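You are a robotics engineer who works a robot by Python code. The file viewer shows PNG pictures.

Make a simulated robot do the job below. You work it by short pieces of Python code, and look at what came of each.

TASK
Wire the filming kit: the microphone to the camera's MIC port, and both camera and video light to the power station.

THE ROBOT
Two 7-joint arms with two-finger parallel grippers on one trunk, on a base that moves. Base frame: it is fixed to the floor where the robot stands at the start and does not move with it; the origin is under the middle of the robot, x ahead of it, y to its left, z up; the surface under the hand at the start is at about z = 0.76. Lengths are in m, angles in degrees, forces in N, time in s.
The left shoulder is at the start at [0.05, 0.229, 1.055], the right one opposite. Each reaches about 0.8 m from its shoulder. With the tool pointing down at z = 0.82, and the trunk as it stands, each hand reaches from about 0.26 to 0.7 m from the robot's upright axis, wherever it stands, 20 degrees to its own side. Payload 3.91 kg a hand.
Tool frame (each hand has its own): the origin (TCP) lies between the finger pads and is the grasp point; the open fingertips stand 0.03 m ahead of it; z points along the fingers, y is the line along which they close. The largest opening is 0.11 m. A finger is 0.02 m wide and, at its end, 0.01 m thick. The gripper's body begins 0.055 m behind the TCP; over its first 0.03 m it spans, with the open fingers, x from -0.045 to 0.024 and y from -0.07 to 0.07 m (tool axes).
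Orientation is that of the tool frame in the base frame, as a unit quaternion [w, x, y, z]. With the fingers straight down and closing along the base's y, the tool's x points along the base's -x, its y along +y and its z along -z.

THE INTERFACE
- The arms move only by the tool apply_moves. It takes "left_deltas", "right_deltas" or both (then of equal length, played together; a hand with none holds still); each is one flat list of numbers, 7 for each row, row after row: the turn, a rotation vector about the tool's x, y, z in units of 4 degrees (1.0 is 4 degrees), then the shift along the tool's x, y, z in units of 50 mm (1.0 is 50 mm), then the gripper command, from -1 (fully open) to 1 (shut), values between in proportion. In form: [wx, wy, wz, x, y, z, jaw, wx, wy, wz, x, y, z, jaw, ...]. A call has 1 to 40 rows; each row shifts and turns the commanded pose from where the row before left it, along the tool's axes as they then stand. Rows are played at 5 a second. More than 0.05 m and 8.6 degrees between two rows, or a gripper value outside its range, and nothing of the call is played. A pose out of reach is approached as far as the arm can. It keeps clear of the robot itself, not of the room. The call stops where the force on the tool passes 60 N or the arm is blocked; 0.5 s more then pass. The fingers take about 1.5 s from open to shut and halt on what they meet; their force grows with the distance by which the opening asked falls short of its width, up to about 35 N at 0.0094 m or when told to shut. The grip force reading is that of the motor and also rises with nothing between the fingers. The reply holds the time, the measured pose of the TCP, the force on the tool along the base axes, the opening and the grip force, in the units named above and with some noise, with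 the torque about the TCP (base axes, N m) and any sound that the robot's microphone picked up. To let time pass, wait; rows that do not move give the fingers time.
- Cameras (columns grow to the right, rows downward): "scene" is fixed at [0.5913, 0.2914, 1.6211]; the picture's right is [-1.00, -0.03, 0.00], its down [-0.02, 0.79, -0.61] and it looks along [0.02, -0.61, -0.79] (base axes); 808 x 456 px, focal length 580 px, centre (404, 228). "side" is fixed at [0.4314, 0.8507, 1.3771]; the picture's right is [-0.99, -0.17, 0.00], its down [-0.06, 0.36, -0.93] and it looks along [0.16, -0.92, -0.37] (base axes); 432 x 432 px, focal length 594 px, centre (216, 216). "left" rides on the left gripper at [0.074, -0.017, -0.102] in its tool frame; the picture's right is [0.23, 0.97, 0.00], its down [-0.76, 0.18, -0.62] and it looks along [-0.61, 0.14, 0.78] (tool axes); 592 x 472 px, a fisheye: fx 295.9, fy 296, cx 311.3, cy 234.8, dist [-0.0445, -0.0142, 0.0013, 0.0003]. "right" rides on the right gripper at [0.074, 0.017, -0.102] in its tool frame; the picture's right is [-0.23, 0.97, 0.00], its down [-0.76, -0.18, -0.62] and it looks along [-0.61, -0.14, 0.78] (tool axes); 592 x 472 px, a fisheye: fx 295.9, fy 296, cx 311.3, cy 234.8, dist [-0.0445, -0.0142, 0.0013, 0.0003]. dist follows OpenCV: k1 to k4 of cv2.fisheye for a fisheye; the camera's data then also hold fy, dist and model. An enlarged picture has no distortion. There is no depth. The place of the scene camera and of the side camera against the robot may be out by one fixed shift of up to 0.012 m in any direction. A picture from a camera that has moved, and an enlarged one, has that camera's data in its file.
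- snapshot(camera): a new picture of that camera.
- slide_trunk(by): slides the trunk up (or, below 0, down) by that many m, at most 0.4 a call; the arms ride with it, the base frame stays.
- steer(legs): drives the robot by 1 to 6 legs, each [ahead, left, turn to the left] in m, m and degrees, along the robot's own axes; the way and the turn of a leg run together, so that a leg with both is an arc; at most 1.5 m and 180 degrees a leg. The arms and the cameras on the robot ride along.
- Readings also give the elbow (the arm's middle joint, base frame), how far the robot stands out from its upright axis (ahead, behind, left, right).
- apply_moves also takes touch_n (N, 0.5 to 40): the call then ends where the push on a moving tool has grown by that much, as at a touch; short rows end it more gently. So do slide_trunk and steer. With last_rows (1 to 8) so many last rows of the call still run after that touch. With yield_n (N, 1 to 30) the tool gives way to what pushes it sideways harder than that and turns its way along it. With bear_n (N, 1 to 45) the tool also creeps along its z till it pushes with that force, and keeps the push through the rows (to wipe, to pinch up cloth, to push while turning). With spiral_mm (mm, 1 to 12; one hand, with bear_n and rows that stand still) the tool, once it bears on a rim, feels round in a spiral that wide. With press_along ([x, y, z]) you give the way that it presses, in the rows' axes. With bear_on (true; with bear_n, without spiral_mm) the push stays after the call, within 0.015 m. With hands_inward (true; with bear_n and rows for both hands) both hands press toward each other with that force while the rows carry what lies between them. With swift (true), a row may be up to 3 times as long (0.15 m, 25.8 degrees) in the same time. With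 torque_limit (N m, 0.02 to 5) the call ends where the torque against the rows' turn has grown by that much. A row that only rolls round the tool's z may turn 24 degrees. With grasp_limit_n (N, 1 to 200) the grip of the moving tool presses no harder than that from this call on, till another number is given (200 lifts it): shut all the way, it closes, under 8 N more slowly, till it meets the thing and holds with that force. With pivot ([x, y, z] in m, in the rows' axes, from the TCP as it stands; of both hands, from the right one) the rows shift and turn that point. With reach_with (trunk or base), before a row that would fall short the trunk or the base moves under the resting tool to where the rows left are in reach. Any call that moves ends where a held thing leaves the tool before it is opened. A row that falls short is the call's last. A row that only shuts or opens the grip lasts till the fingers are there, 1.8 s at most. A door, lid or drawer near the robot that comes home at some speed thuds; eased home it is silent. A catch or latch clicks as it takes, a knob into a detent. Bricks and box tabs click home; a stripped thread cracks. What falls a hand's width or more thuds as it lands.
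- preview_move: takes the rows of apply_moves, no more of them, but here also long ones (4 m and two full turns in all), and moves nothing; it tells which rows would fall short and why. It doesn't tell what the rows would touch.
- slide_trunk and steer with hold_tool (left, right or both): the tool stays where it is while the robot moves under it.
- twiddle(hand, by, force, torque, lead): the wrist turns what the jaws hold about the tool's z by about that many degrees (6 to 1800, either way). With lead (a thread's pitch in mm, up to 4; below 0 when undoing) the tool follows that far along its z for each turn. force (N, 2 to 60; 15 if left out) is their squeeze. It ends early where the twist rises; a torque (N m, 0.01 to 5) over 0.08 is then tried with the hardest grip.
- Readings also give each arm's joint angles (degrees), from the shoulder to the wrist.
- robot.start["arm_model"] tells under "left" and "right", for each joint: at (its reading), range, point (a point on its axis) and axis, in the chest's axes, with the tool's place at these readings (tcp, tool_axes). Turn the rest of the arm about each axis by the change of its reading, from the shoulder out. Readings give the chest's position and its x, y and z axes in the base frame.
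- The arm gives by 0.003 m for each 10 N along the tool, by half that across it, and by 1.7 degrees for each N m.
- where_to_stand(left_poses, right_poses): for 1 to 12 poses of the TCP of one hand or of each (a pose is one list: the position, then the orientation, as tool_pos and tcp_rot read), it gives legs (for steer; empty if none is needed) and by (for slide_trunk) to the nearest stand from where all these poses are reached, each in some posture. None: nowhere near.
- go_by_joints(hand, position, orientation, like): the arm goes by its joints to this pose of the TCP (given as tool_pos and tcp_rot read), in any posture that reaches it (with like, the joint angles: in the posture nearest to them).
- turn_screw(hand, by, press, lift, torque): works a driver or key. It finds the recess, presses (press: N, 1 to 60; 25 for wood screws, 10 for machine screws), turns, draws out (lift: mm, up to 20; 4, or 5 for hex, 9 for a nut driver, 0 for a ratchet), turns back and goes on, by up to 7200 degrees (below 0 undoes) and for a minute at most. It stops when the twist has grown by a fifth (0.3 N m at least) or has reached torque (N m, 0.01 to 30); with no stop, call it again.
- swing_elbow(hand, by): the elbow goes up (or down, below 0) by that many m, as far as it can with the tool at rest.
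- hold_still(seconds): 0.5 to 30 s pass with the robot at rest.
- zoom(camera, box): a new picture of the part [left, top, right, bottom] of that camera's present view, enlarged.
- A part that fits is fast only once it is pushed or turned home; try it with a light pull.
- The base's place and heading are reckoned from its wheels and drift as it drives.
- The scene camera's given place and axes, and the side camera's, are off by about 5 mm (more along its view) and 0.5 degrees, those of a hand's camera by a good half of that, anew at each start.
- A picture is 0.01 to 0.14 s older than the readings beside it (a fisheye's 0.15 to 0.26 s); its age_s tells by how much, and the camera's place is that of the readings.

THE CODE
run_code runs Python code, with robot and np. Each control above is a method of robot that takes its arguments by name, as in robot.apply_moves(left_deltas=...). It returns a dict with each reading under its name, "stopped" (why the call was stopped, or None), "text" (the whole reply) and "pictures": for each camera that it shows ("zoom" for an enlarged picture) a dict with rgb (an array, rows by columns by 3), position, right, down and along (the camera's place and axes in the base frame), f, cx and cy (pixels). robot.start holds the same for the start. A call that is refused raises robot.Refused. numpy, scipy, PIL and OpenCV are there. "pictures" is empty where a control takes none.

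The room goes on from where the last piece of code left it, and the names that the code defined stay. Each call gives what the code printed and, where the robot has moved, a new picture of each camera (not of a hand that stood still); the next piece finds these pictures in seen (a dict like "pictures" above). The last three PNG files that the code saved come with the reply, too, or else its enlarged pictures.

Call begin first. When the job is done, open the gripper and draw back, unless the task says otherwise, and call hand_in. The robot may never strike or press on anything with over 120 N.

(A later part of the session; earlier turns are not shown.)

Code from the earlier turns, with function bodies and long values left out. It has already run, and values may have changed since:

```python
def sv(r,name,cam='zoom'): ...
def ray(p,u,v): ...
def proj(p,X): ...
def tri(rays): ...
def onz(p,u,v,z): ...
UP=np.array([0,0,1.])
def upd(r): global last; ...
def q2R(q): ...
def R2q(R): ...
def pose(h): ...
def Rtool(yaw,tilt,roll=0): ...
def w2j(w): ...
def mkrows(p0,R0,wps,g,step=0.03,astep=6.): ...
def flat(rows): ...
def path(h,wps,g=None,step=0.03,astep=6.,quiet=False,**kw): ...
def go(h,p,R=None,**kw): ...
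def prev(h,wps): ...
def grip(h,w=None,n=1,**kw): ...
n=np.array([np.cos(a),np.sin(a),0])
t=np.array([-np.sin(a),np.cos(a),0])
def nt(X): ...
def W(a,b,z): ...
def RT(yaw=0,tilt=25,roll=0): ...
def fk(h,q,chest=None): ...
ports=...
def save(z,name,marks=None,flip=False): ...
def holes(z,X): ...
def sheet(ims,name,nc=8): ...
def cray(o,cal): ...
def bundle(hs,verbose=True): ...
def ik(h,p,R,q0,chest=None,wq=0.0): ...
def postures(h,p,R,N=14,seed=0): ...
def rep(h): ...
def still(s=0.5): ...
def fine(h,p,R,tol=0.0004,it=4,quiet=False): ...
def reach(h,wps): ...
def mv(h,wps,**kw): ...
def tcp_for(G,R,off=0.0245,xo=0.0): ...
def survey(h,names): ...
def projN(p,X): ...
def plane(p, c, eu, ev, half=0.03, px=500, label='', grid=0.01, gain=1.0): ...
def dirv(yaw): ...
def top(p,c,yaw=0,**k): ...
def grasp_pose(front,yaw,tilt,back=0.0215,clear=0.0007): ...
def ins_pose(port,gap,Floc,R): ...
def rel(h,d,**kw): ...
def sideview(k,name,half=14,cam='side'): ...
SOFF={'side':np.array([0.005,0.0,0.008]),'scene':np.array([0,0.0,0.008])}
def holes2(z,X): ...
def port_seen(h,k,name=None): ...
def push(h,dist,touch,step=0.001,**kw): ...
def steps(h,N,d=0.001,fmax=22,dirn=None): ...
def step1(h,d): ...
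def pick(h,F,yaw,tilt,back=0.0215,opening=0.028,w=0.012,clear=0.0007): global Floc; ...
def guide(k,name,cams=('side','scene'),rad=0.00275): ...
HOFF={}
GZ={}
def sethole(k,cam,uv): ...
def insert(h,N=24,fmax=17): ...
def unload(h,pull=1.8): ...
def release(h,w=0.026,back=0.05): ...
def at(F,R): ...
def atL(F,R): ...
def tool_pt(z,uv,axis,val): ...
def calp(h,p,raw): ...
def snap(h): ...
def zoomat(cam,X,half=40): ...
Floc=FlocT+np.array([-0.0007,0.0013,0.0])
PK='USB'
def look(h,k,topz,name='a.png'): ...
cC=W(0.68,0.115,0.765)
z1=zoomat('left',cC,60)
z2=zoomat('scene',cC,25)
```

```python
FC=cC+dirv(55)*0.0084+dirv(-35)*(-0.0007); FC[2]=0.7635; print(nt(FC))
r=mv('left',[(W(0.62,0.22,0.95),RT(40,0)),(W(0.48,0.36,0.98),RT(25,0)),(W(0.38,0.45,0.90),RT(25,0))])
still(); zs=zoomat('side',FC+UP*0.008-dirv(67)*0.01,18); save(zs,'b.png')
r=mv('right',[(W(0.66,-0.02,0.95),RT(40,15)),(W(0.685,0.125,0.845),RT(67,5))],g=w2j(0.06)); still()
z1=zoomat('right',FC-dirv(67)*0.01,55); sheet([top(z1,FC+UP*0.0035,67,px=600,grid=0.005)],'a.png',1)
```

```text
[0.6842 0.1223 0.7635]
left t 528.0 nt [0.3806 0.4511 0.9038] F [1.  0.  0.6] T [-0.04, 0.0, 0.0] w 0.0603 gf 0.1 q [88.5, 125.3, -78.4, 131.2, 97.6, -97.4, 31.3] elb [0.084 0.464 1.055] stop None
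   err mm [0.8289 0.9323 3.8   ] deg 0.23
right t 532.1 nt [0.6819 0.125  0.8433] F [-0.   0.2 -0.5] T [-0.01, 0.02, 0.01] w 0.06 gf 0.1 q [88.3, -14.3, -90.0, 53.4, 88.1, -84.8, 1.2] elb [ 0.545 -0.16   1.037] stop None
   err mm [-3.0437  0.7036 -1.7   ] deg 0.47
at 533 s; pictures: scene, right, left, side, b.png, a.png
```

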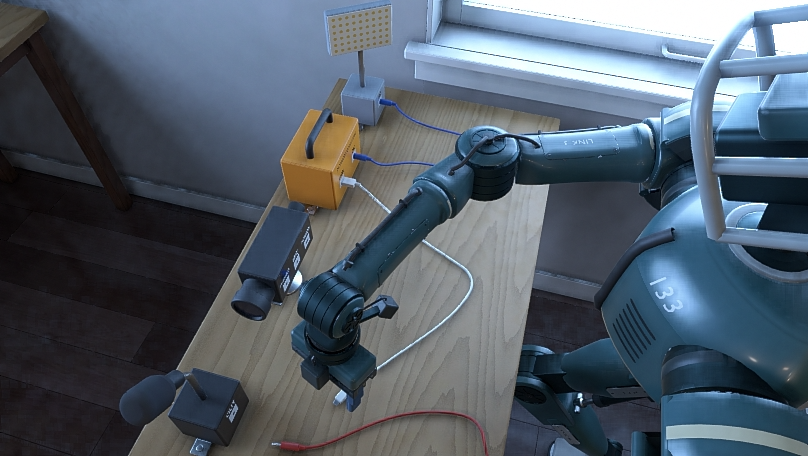

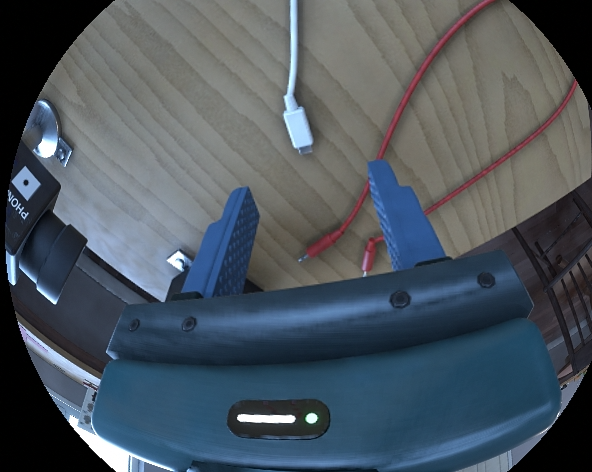

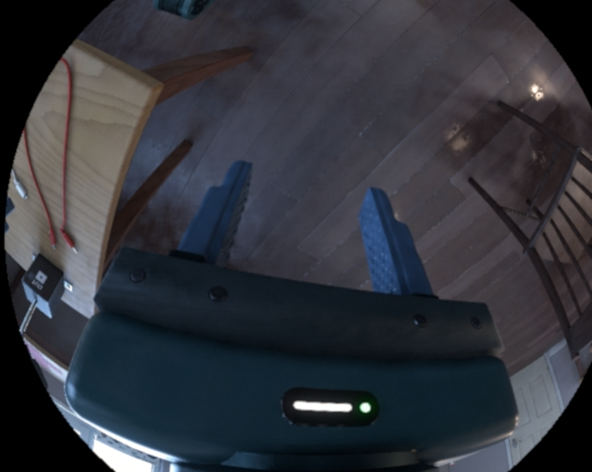

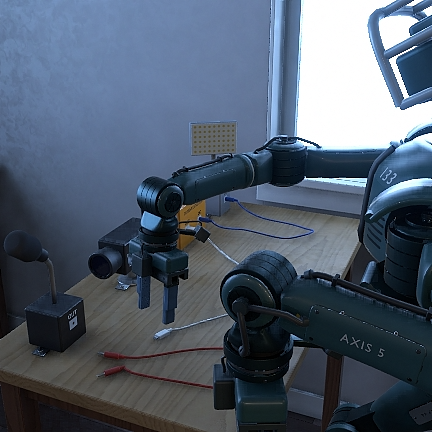

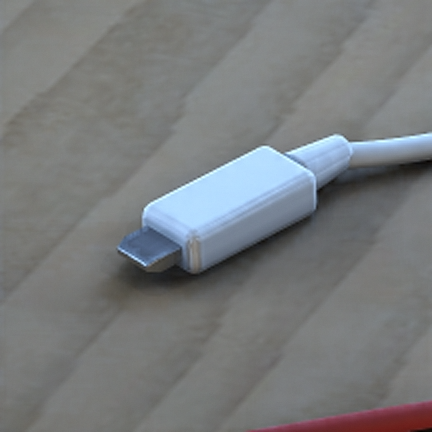

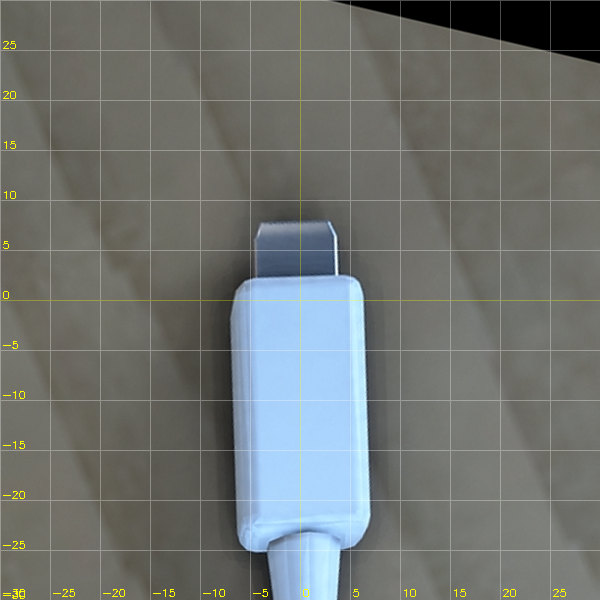

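```python
FC2=FC+dirv(68)*0.0014+dirv(-22)*0.0005
PK='POWER'
pick('right',FC2,68.3,20,back=0.0235,opening=0.028,w=0.012,clear=0.0005)
Floc[1]=0.0013; Ri=RT(0,20)
zs=zoomat('side',ports[PK]+SOFF['side']-n*0.008,16); GZ['side']=zs
r=mv('right',[at(W(0.70,0.04,0.82),RT(40,20)),at(W(0.72,-0.08,0.84),RT(5,20)),at(ports[PK]-n*0.030+t*0.008,Ri)],step=0.012,astep=3); still()
z=look('right',PK,0.0035,'b.png')
zs=zoomat('side',ports[PK]+SOFF['side']-n*0.015,20); GZ['side']=zs; save(zs,'c.png')
```

```text
right t 538.4 nt [0.6763 0.1008 0.7955] F [-0.6 -0.1 -0.1] T [0.05, -0.02, -0.02] w 0.0279 gf 0.1 q [82.8, 1.3, -93.8, 75.8, 81.3, -64.7, 7.9] elb [ 0.56  -0.243  1.008] stop None
right t 540.2 nt [0.6767 0.0996 0.7919] F [-0.   0.1  0.4] T [-0.02, -0.02, 0.0] w 0.0279 gf 0.0 q [82.4, 1.5, -94.0, 75.9, 81.0, -64.4, 7.9] elb [ 0.558 -0.243  1.005] stop None
right t 542.5 nt [0.6767 0.0996 0.7919] F [ 0.6 -0.1 -0.4] T [-0.02, 0.02, 0.01] w 0.0119 gf 35.5 q [82.4, 1.5, -94.0, 75.9, 81.0, -64.4, 7.9] elb [ 0.558 -0.243  1.005] stop None
Floc [-13.7718   0.629   35.28  ]
right t 550.1 nt [ 0.7597 -0.0936  0.8608] F [ 0.  -0.5  0.2] T [0.01, 0.02, 0.02] w 0.0119 gf 34.5 q [91.1, 22.2, -92.7, 85.9, 73.1, -79.3, 66.1] elb [ 0.548 -0.352  1.049] stop None
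   err mm [-0.1468 -0.6714 -2.5682] deg 0.12
port minus front mm [29.8886 -7.64    2.1941] rot err [-0.1237 -0.0659  0.1686]
at 551 s; pictures: scene, right, side, a.png, b.png, c.png
```

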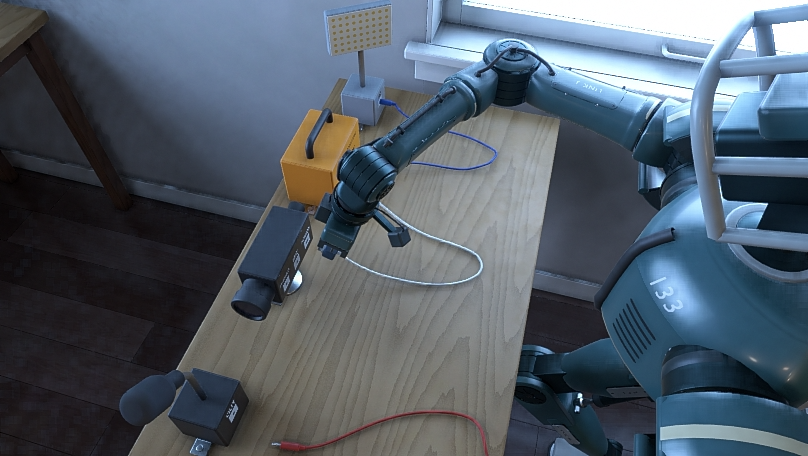

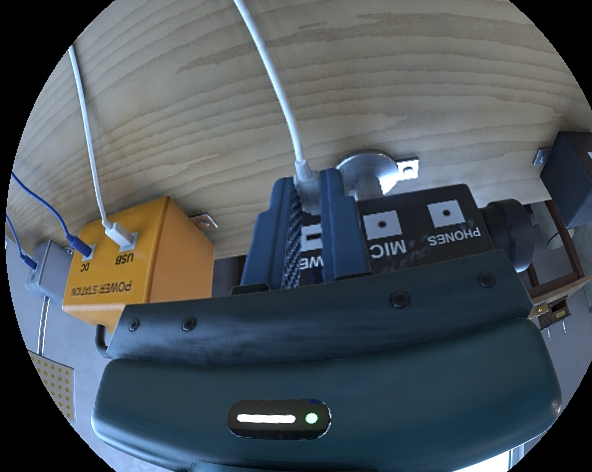

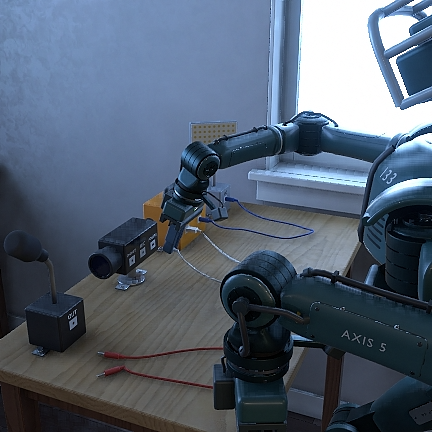

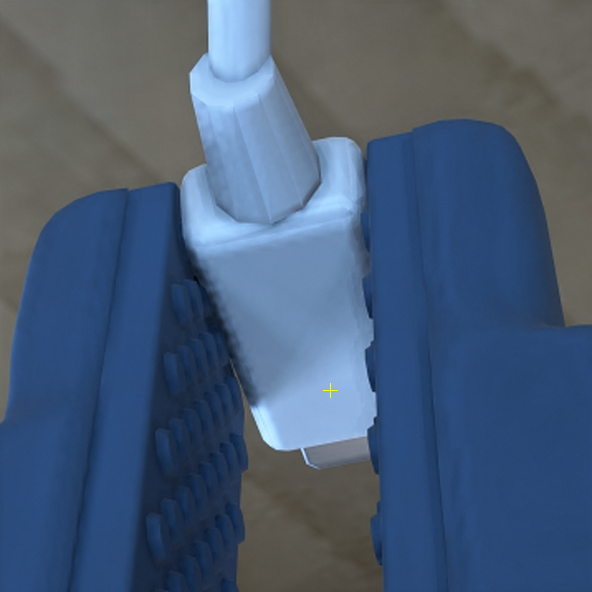

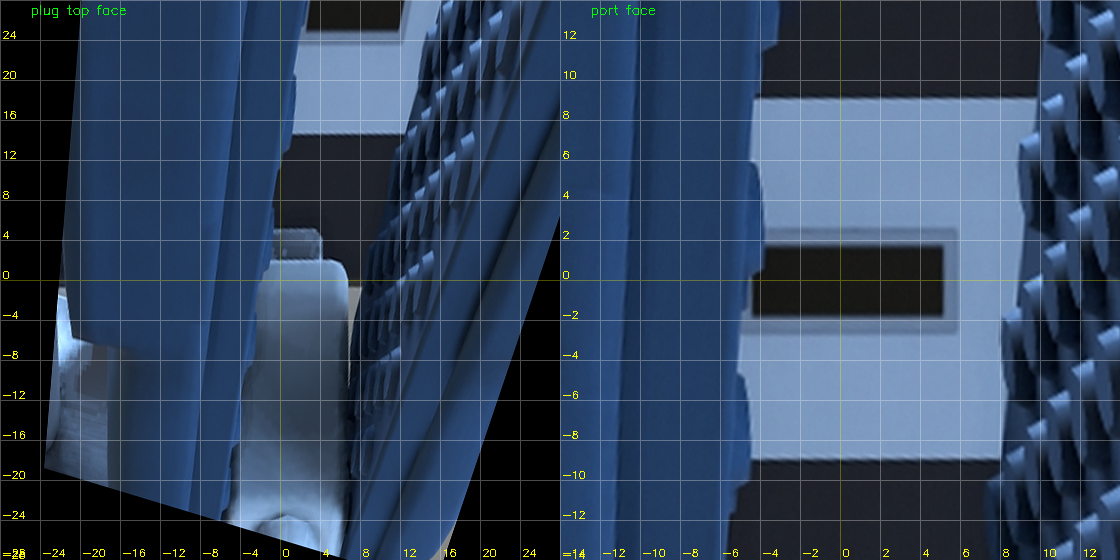

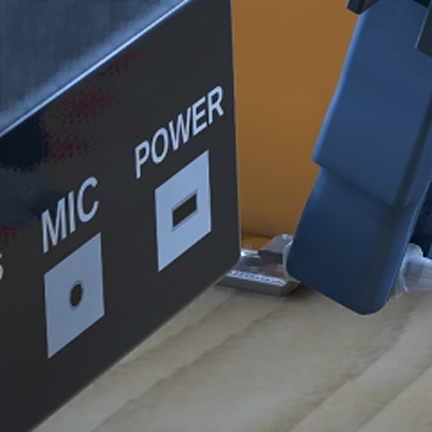

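```python
sethole('POWER','side',(184,211.5))
p,R=pose('right'); Floc=Floc+R.T@(n*0.0018+UP*0.0003-t*0.00045)
X=ports[PK]-t*0.0004
rel('right',X-n*0.0088-(p+R@Floc),step=0.004); still()
z=look('right',PK,0.0035,'b.png')
SOFF['scene']=np.array([0.003,0,-0.008])
guide('POWER','a.png',rad=0.00125)
```

```text
[-0.4723 -0.      8.1601]
right t 552.6 nt [ 0.7783 -0.1004  0.8631] F [-0.3 -0.2 -0.6] T [0.02, -0.01, -0.04] w 0.0119 gf 34.4 q [91.0, 21.4, -92.1, 81.2, 73.7, -78.7, 62.2] elb [ 0.546 -0.351  1.051] stop None
   err mm [-0.6214  0.5719  0.0059] deg 0.0
port minus front mm [ 9.8551 -0.0327  0.0941] rot err [-0.1237 -0.0659  0.1686]
need hole pixel for POWER scene
at 554 s; pictures: scene, right, side, b.png, scene.png, a.png
```

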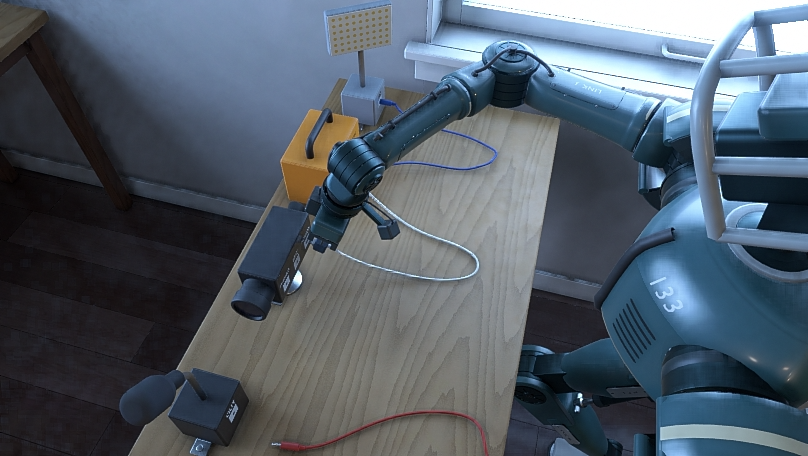

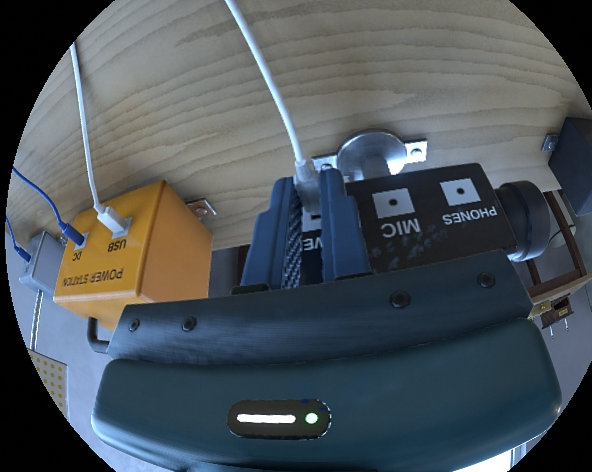

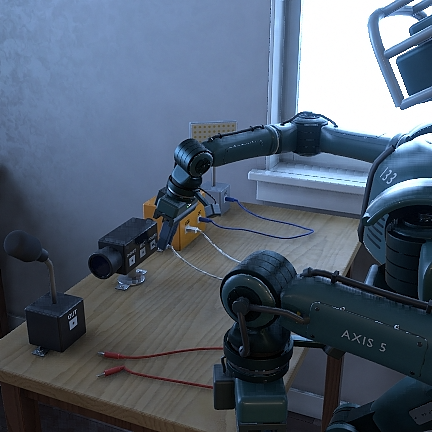

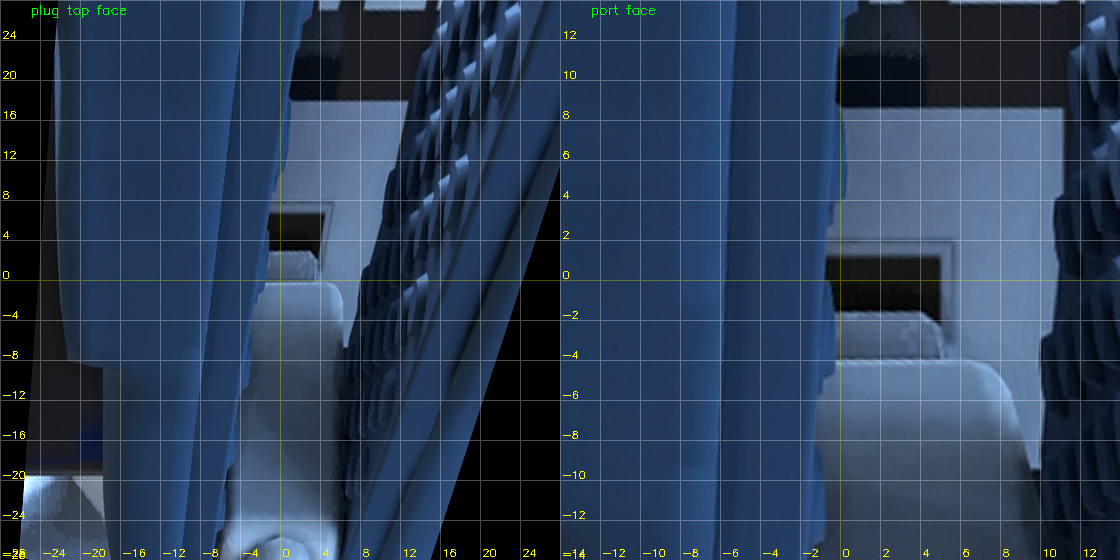

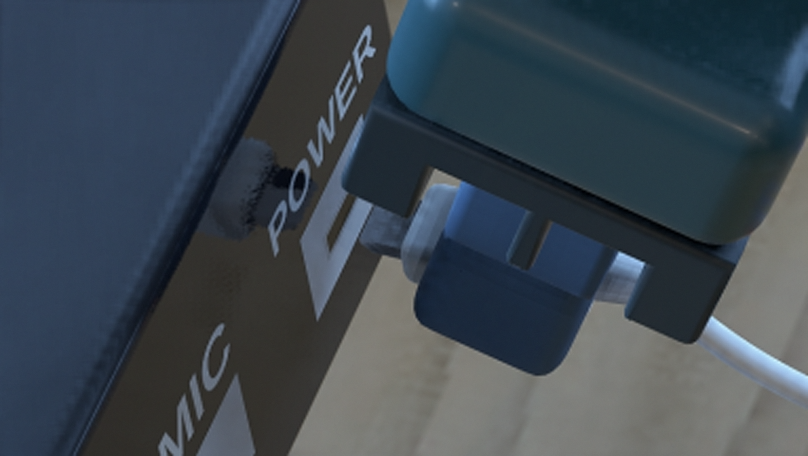

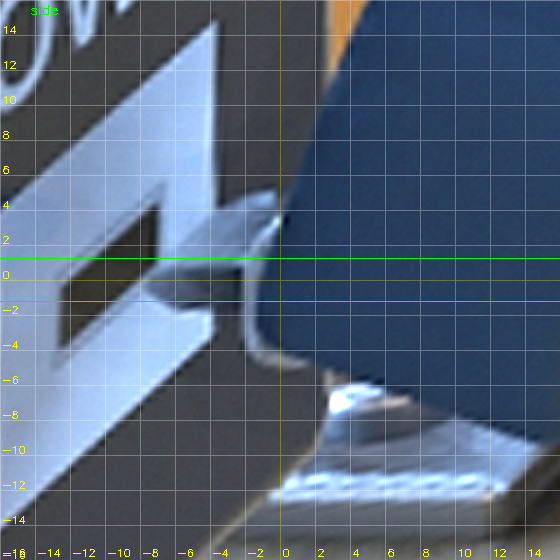

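```python
p,R=pose('right'); Floc=Floc+R.T@(-n*0.0011+UP*0.001)
rel('right',-UP*0.0015+n*0.002,quiet=True); still()
guide('POWER','a.png',cams=('side',),rad=0.00125)
z=look('right',PK,0.0035,'b.png')
```

```text
port minus front mm [9.3075 0.3864 1.1941] rot err [-0.1237 -0.0659  0.1686]
at 555 s; pictures: scene, side, a.png, b.png
```

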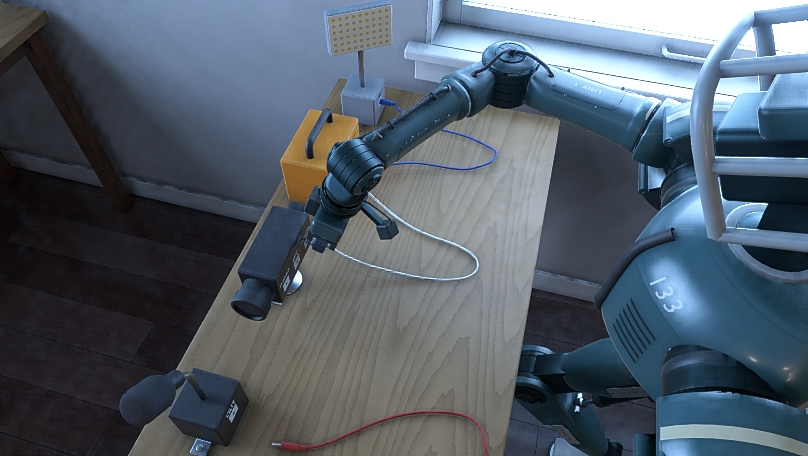

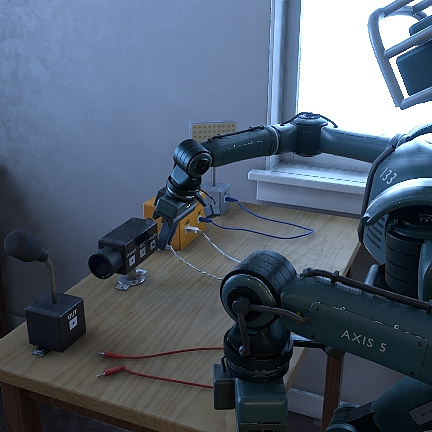

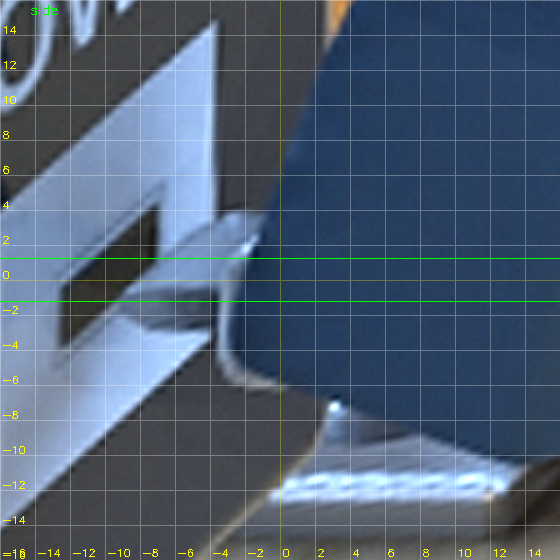

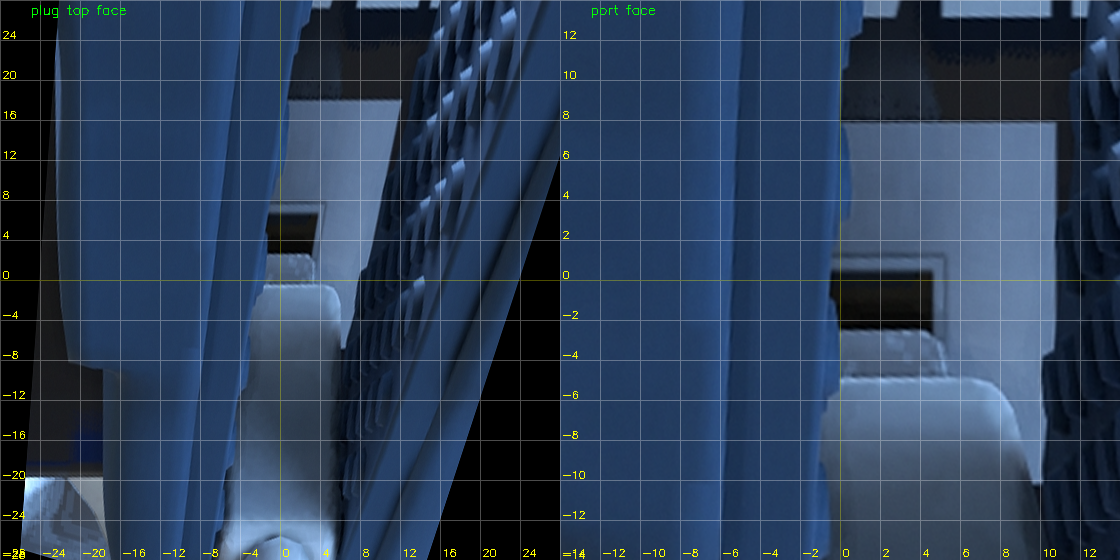

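```python
rel('right',t*0.0003-UP*0.00015,quiet=True)
print(insert('right',N=22,fmax=18))
zs=sideview(PK,'b.png')
```

```text
gap [ 7.3  0.2 -0. ] F [-0.3 -0.6 -0.6] []
gap [6.7 0.3 0. ] F [-1.4 -0.6 -0.2] []
gap [ 6.2  0.2 -0.1] F [-1.8 -0.7  0.4] []
gap [5.8 0.1 0.5] F [-2.9 -0.8 -2.1] []
gap [5.6 0.2 0.5] F [-3.4 -0.2 -1.3] []
gap [5.5 0.2 0.5] F [-5.3 -1.4 -2. ] []
gap [ 4.2 -0.4 -0.3] F [-5.7 -1.2 -0.8] []
gap [ 3.6 -1.1  0.2] F [-7.8 -0.9 -1.6] []
gap [ 3.3 -0.9  0.2] F [-9.5 -0.7 -1.6] []
gap [ 3.1 -0.9  0.2] F [-9.9 -0.6 -0.3] []
gap [ 2.9 -0.2  0.7] F [-11.8  -1.8   0.7] []
gap [ 2.7 -0.2  0.7] F [-12.2  -0.8  -0.7] []
gap [-0.4  0.5  1.4] F [-8.8 -0.1 -0.6] ['heard: snap']
gap [-0.3  0.6  1.5] F [-10.9  -0.   -0.8] []
gap [-0.4  0.4  1.4] F [-12.4  -1.3  -0.9] []
gap [-0.5  0.4  1.4] F [-15.5  -1.2  -1. ] []
gap [-0.5  0.5  1.4] F [-17.5  -2.8   0.1] []
gap [-0.5  0.5  1.3] F [-19.8  -3.    0.2] []
True
at 572 s; pictures: scene, right, side, b.png
```

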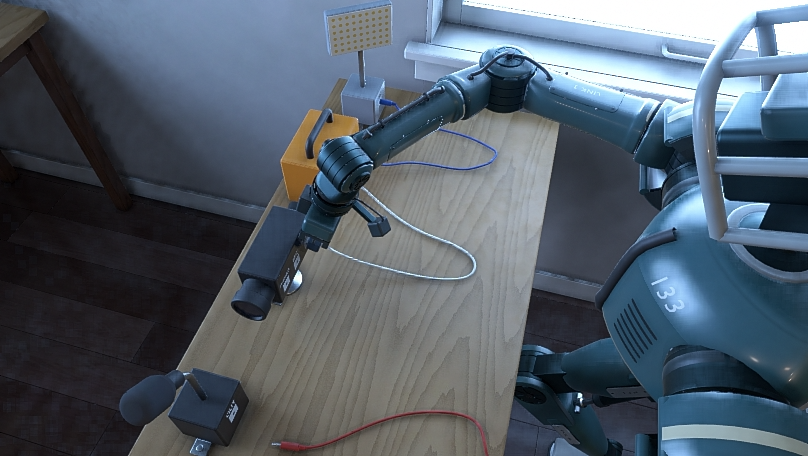

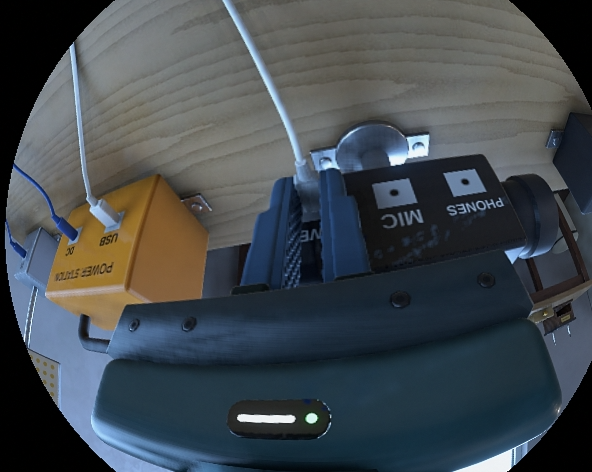

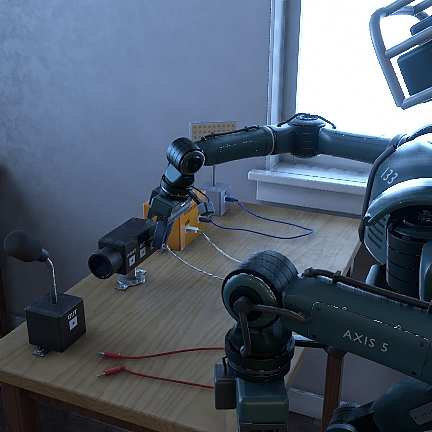

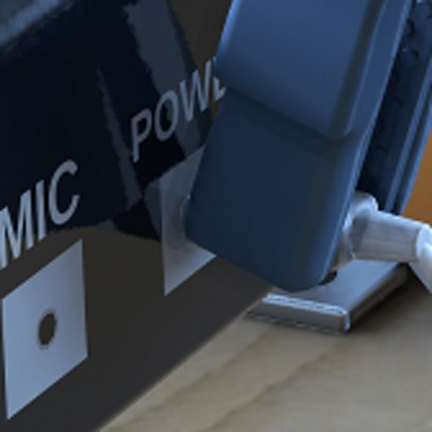

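```python
unload('right'); release('right',w=0.026)
zs=sideview(PK,'b.png')
r=mv('right',[(W(0.62,-0.25,1.02),RT(10,25))])
zs=zoomat('side',W(0.75,0.23,0.772),30); save(zs,'c.png')
r=mv('left',[(W(0.48,0.36,0.98),RT(25,0)),(W(0.70,0.24,0.93),RT(20,5)),(W(0.745,0.235,0.855),RT(15,8))],g=w2j(0.09)); still()
c1=W(0.745,0.20,0.7645); c2=W(0.745,0.255,0.7645)
z1=zoomat('left',(c1+c2)/2,75); sheet([top(z1,c1,0,px=560,half=0.035),top(z1,c2,0,px=560,half=0.035)],'a.png',2)
```

```text
gap [-0.6  0.5  1.3] F [-13.9  -1.2  -1.3] []
gap [-0.4  0.6  1.4] F [-10.7   0.   -0.9] []
gap [-0.5  0.4  1.4] F [-6.2  0.3 -1.7] []
gap [-0.5  0.4  1.4] F [-4.5  0.7 -1.6] []
gap [-0.5  0.5  1.3] F [-3.1  1.9 -1.5] []
gap [-0.5  0.5  1.3] F [-2.7  0.8 -1.6] []
gap [-0.5  0.5  1.4] F [ 0.2  0.3 -2.1] []
gap [-0.5  0.5  1.3] F [ 2.4  1.4 -3.3] []
gap [-0.6  0.5  1.3] F [ 0.7  0.3 -2.6] []
right t 580.8 nt [ 0.7891 -0.0999  0.8638] F [ 0.9  0.3 -0.6] T [-0.01, -0.02, 0.0] w 0.0258 gf 0.1 q [91.0, 20.1, -92.5, 77.7, 74.4, -77.8, 60.2] elb [ 0.551 -0.343  1.05 ] stop None
right t 582.6 nt [ 0.7723 -0.1013  0.9091] F [-0.5  0.4 -0.5] T [-0.03, -0.01, 0.01] w 0.0258 gf 0.1 q [94.8, 22.0, -89.6, 82.4, 76.8, -83.2, 61.7] elb [ 0.545 -0.354  1.072] stop None
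   err mm [-0.2189 -1.3898 -1.7367] deg 0.0
right t 584.9 nt [ 0.6214 -0.2495  1.021 ] F [-0.8  0.  -0.2] T [-0.01, 0.0, -0.02] w 0.0258 gf 0.0 q [108.8, 60.6, -79.9, 122.6, 91.9, -92.2, 52.9] elb [ 0.411 -0.52   1.099] stop None
   err mm [1.5301 0.1743 1.    ] deg 0.33
left t 589.0 nt [0.7453 0.2317 0.8567] F [-0.  -0.4  1.3] T [0.03, -0.01, -0.01] w 0.0905 gf 0.1 q [80.9, 44.0, -76.1, 86.1, 76.3, -92.7, 55.1] elb [0.481 0.405 1.009] stop None
   err mm [-0.5504 -3.3091  1.7   ] deg 0.33
at 590 s; pictures: scene, right, left, side, b.png, c.png, a.png
```

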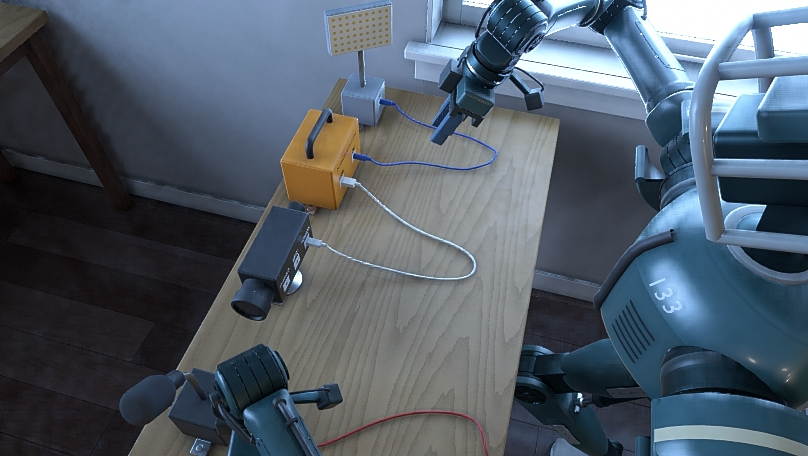

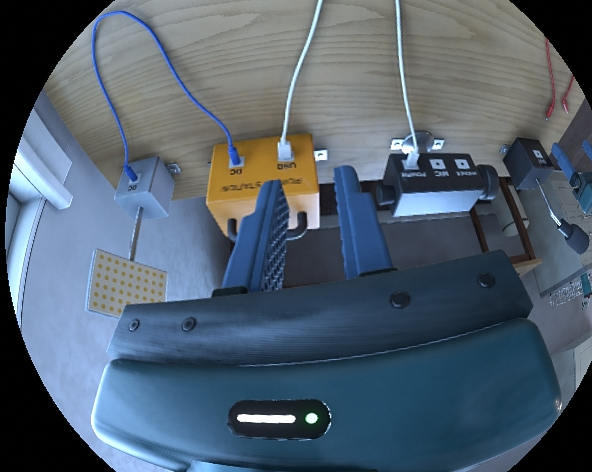

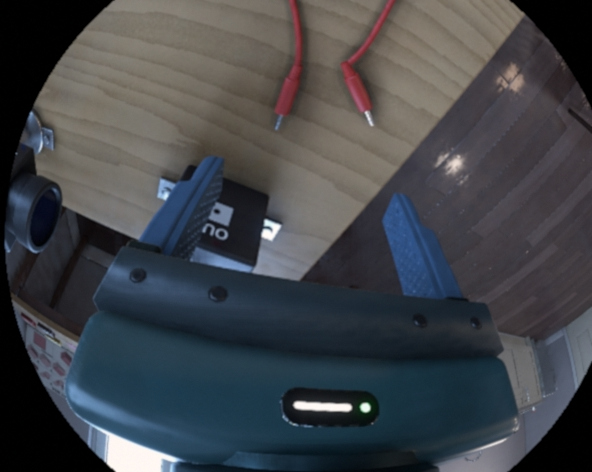

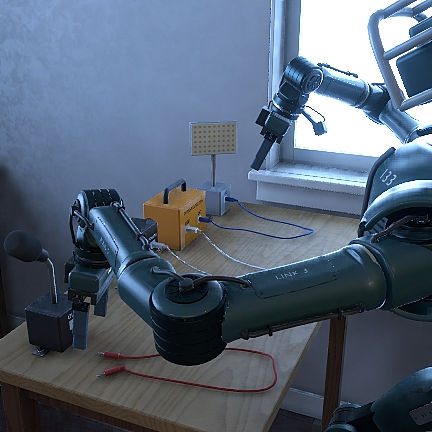

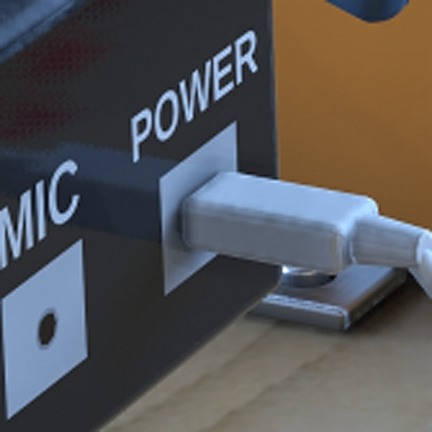

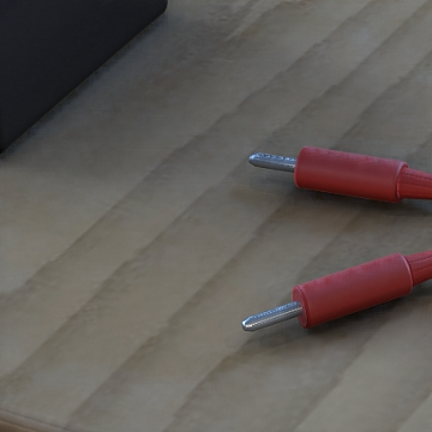

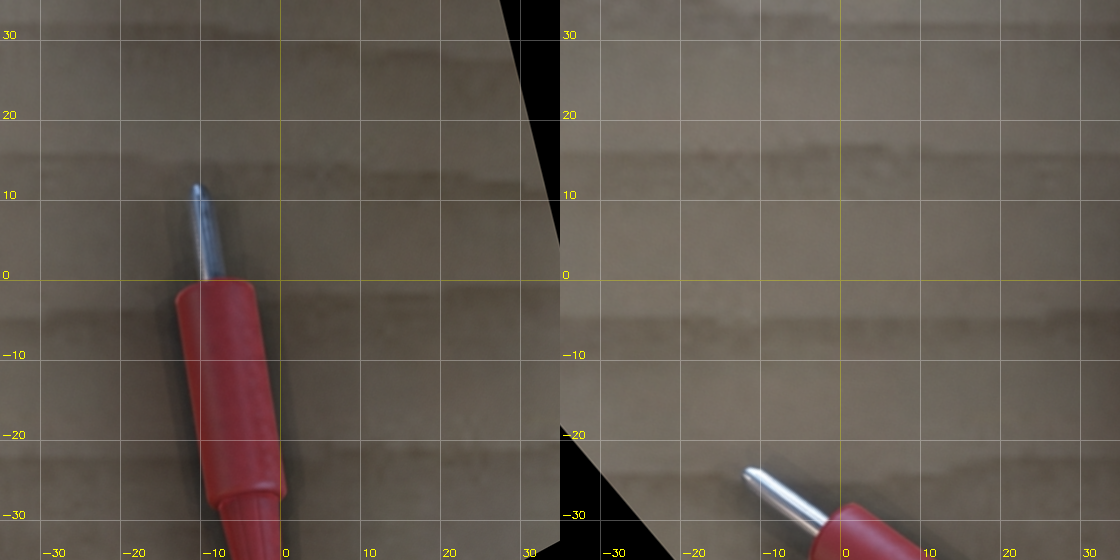

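```python
PK='MIC'
zs=zoomat('side',ports[PK]+SOFF['side']-n*0.008,16); GZ['side']=zs; save(zs,'s1.png')
zc=zoomat('scene',ports[PK]+SOFF['scene']-n*0.008,18); GZ['scene']=zc; save(zc,'c.png')
pick('left',W(0.7435,0.2082,0.765),9,25,back=0.0235,opening=0.023,w=0.010,clear=0.0005)
Ri=RT(0,25)
r=mv('left',[at(W(0.73,0.13,0.83),RT(5,25)),at(W(0.735,-0.02,0.84),Ri),at(ports[PK]-n*0.038-t*0.006,Ri)],step=0.012,astep=3); still()
z=look('left',PK,0.0,'b.png')
```

```text
left t 596.0 nt [0.7179 0.2033 0.7955] F [-0.1  0.3  0.1] T [0.03, 0.01, 0.0] w 0.0233 gf 0.1 q [70.2, 49.6, -80.0, 105.8, 53.9, -78.0, 66.8] elb [0.449 0.426 0.984] stop None
left t 597.6 nt [0.7141 0.2047 0.7926] F [-0.3 -0.4 -0.5] T [0.01, 0.0, 0.0] w 0.0233 gf 0.0 q [69.7, 50.0, -80.2, 106.3, 52.9, -77.5, 67.3] elb [0.448 0.426 0.98 ] stop None
left t 600.1 nt [0.7142 0.2048 0.7925] F [ 0.1  0.1 -0.6] T [0.01, 0.0, 0.0] w 0.0084 gf 35.1 q [70.8, 50.2, -81.7, 106.4, 53.4, -76.6, 67.4] elb [0.448 0.428 0.986] stop None
Floc [-14.4329  -0.684   36.9501]
left t 607.4 nt [ 0.7478 -0.0619  0.8636] F [-0.2 -0.  -0.1] T [-0.03, -0.03, 0.0] w 0.0084 gf 34.8 q [80.8, 6.0, -80.7, 79.1, 55.8, -88.2, 70.2] elb [0.553 0.218 1.002] stop None
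   err mm [ 0.1028 -0.1576  1.255 ] deg 0.25
port minus front mm [36.8912  4.8647 -0.6   ] rot err [-0.1424 -0.1099  0.171 ]
at 608 s; pictures: scene, left, side, c.png, a.png, b.png
```

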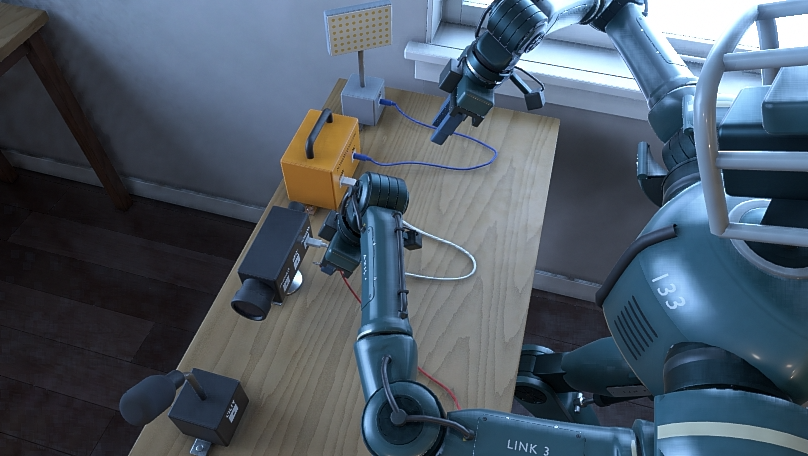

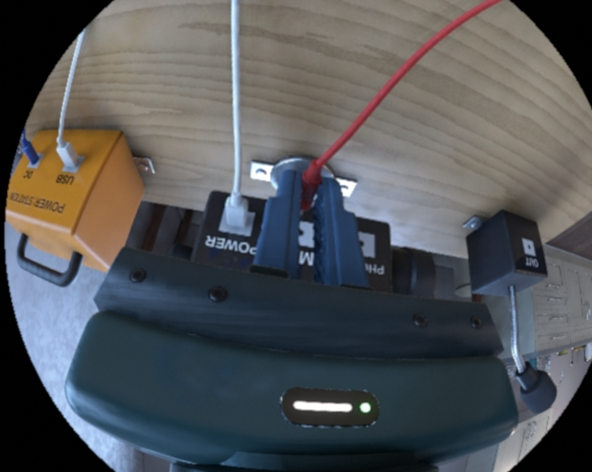

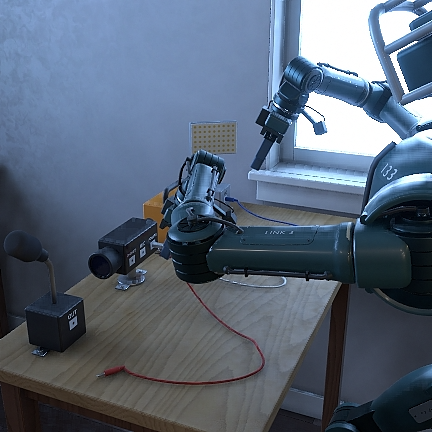

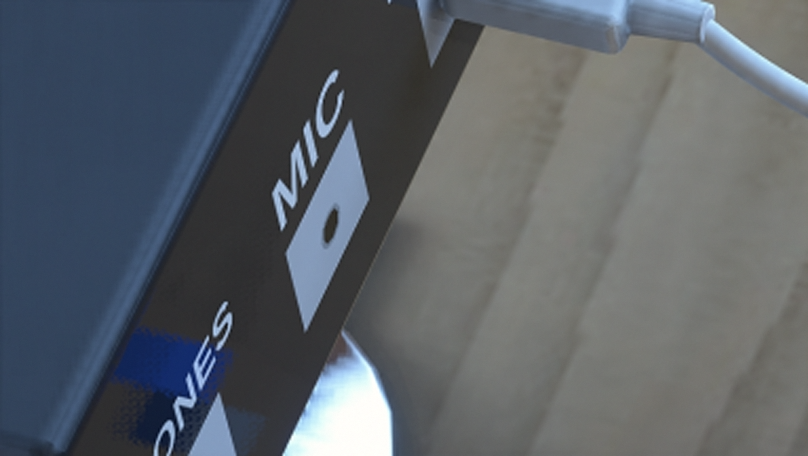

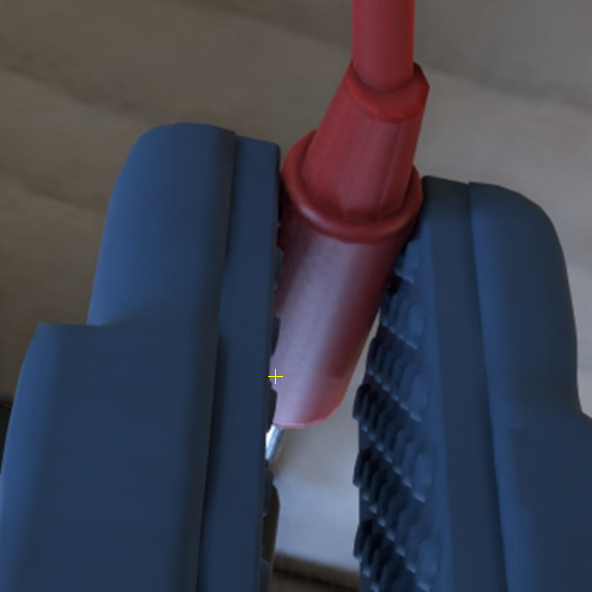

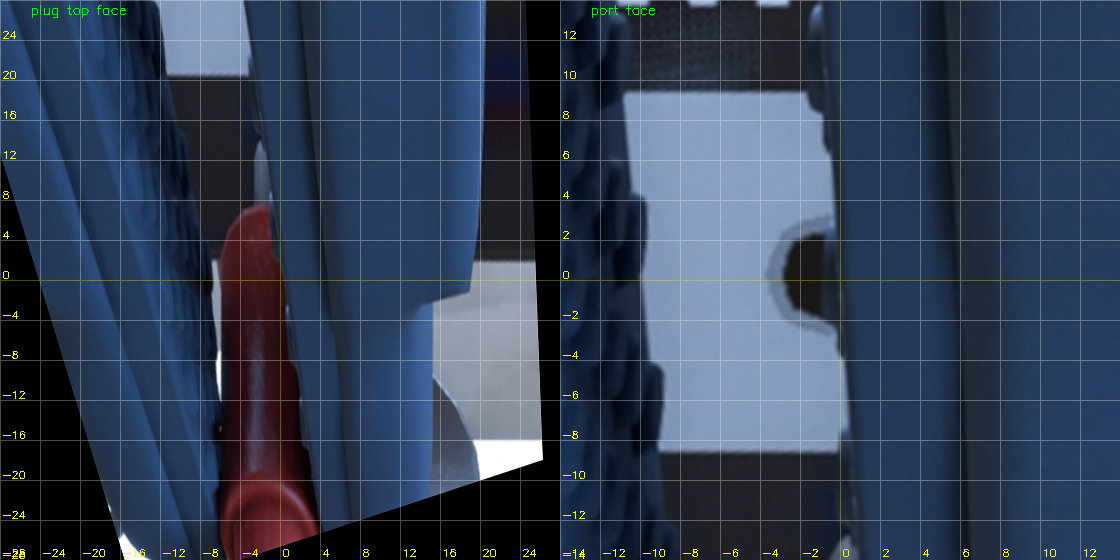

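```python
sethole('MIC','scene',(331,226.5)); HOFF[('MIC','side')]=ports['MIC']-n*0.0005+UP*0.0082
p,R=pose('left'); Floc=Floc+R.T@(n*0.0006+UP*0.0005+t*0.0009)
X=ports[PK]+t*0.0005+UP*0.0004
rel('left',X-n*0.0175-(p+R@Floc),step=0.004); still()
z=look('left',PK,0.0,'b.png')
guide('MIC','a.png',rad=0.00175)
```

```text
[  6.6433   0.     -10.9628]
left t 609.8 nt [ 0.7667 -0.0576  0.8605] F [0.3 0.4 0.2] T [0.01, -0.02, -0.03] w 0.0084 gf 35.0 q [82.1, 5.5, -81.7, 74.7, 57.4, -85.6, 67.5] elb [0.555 0.211 1.008] stop None
   err mm [-1.2138 -1.1535 -1.8   ] deg 0.0
port minus front mm [18.3303  0.7887  1.5   ] rot err [-0.1424 -0.1099  0.171 ]
at 611 s; pictures: scene, left, side, b.png, a.png
```

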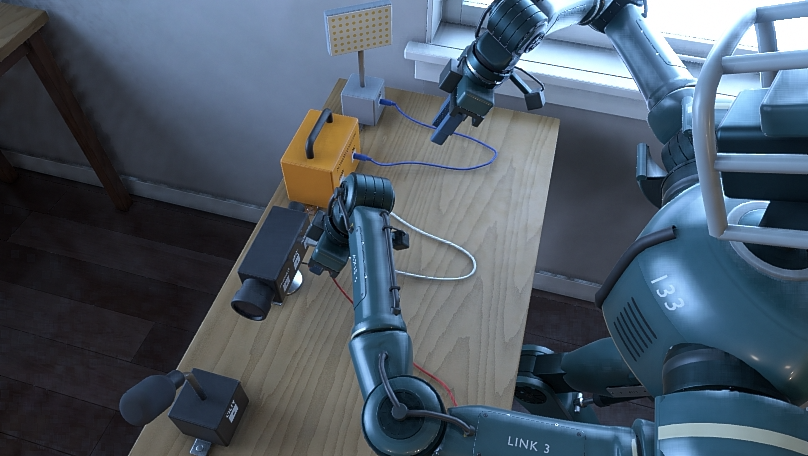

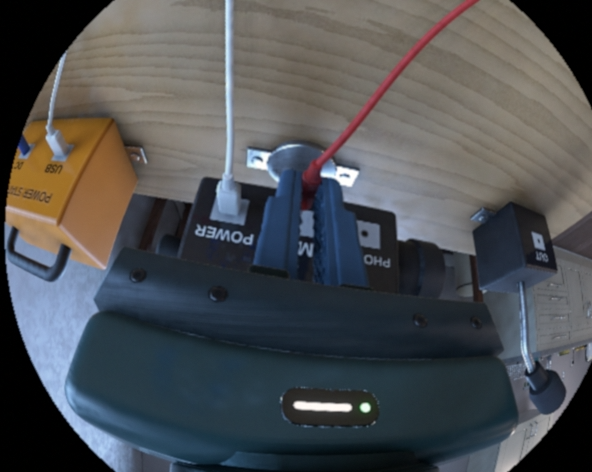

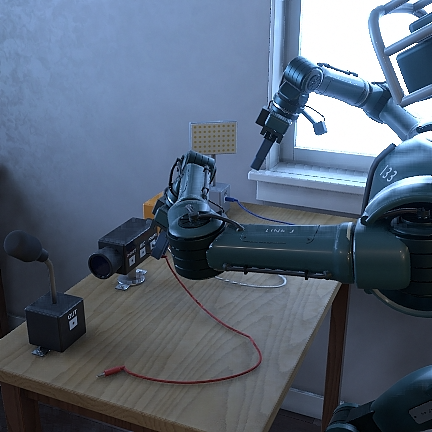

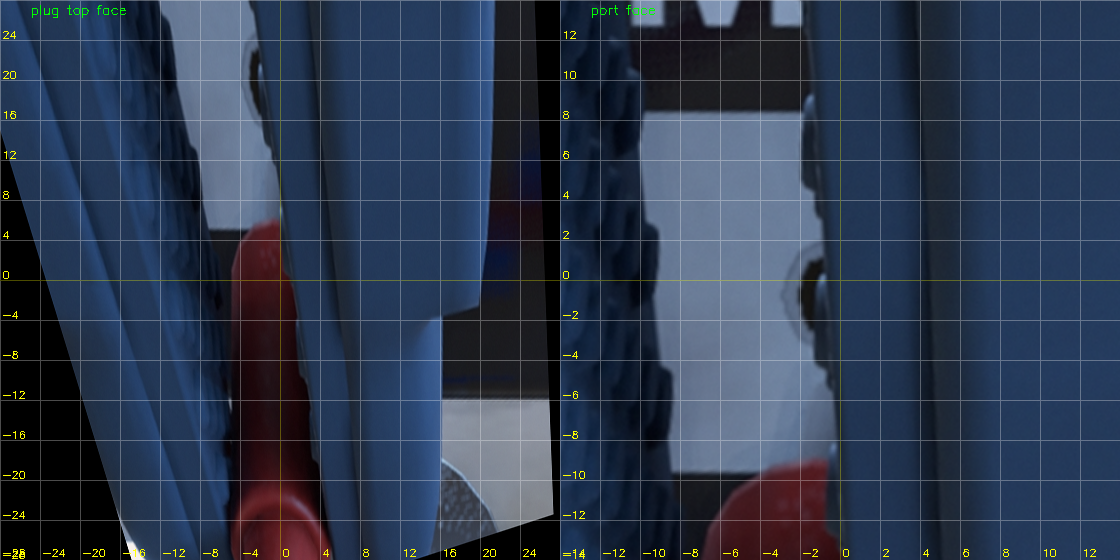

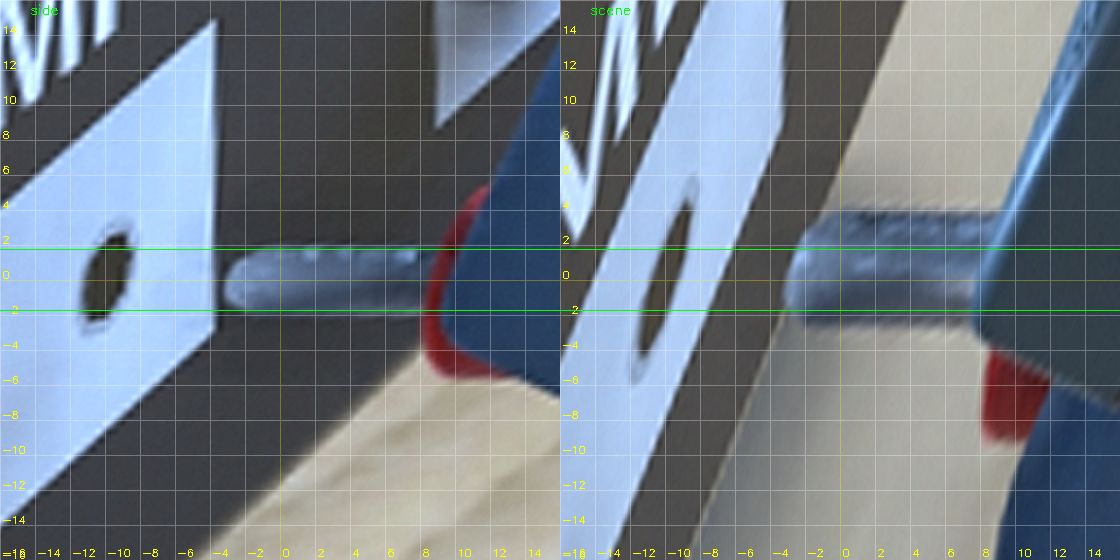

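```python
rel('left',t*0.00065+UP*0.0005+n*0.004,quiet=True,step=0.002); still()
guide('MIC','a.png',rad=0.00175)
```

```text
at 612 s; pictures: scene, left, side, a.png
```

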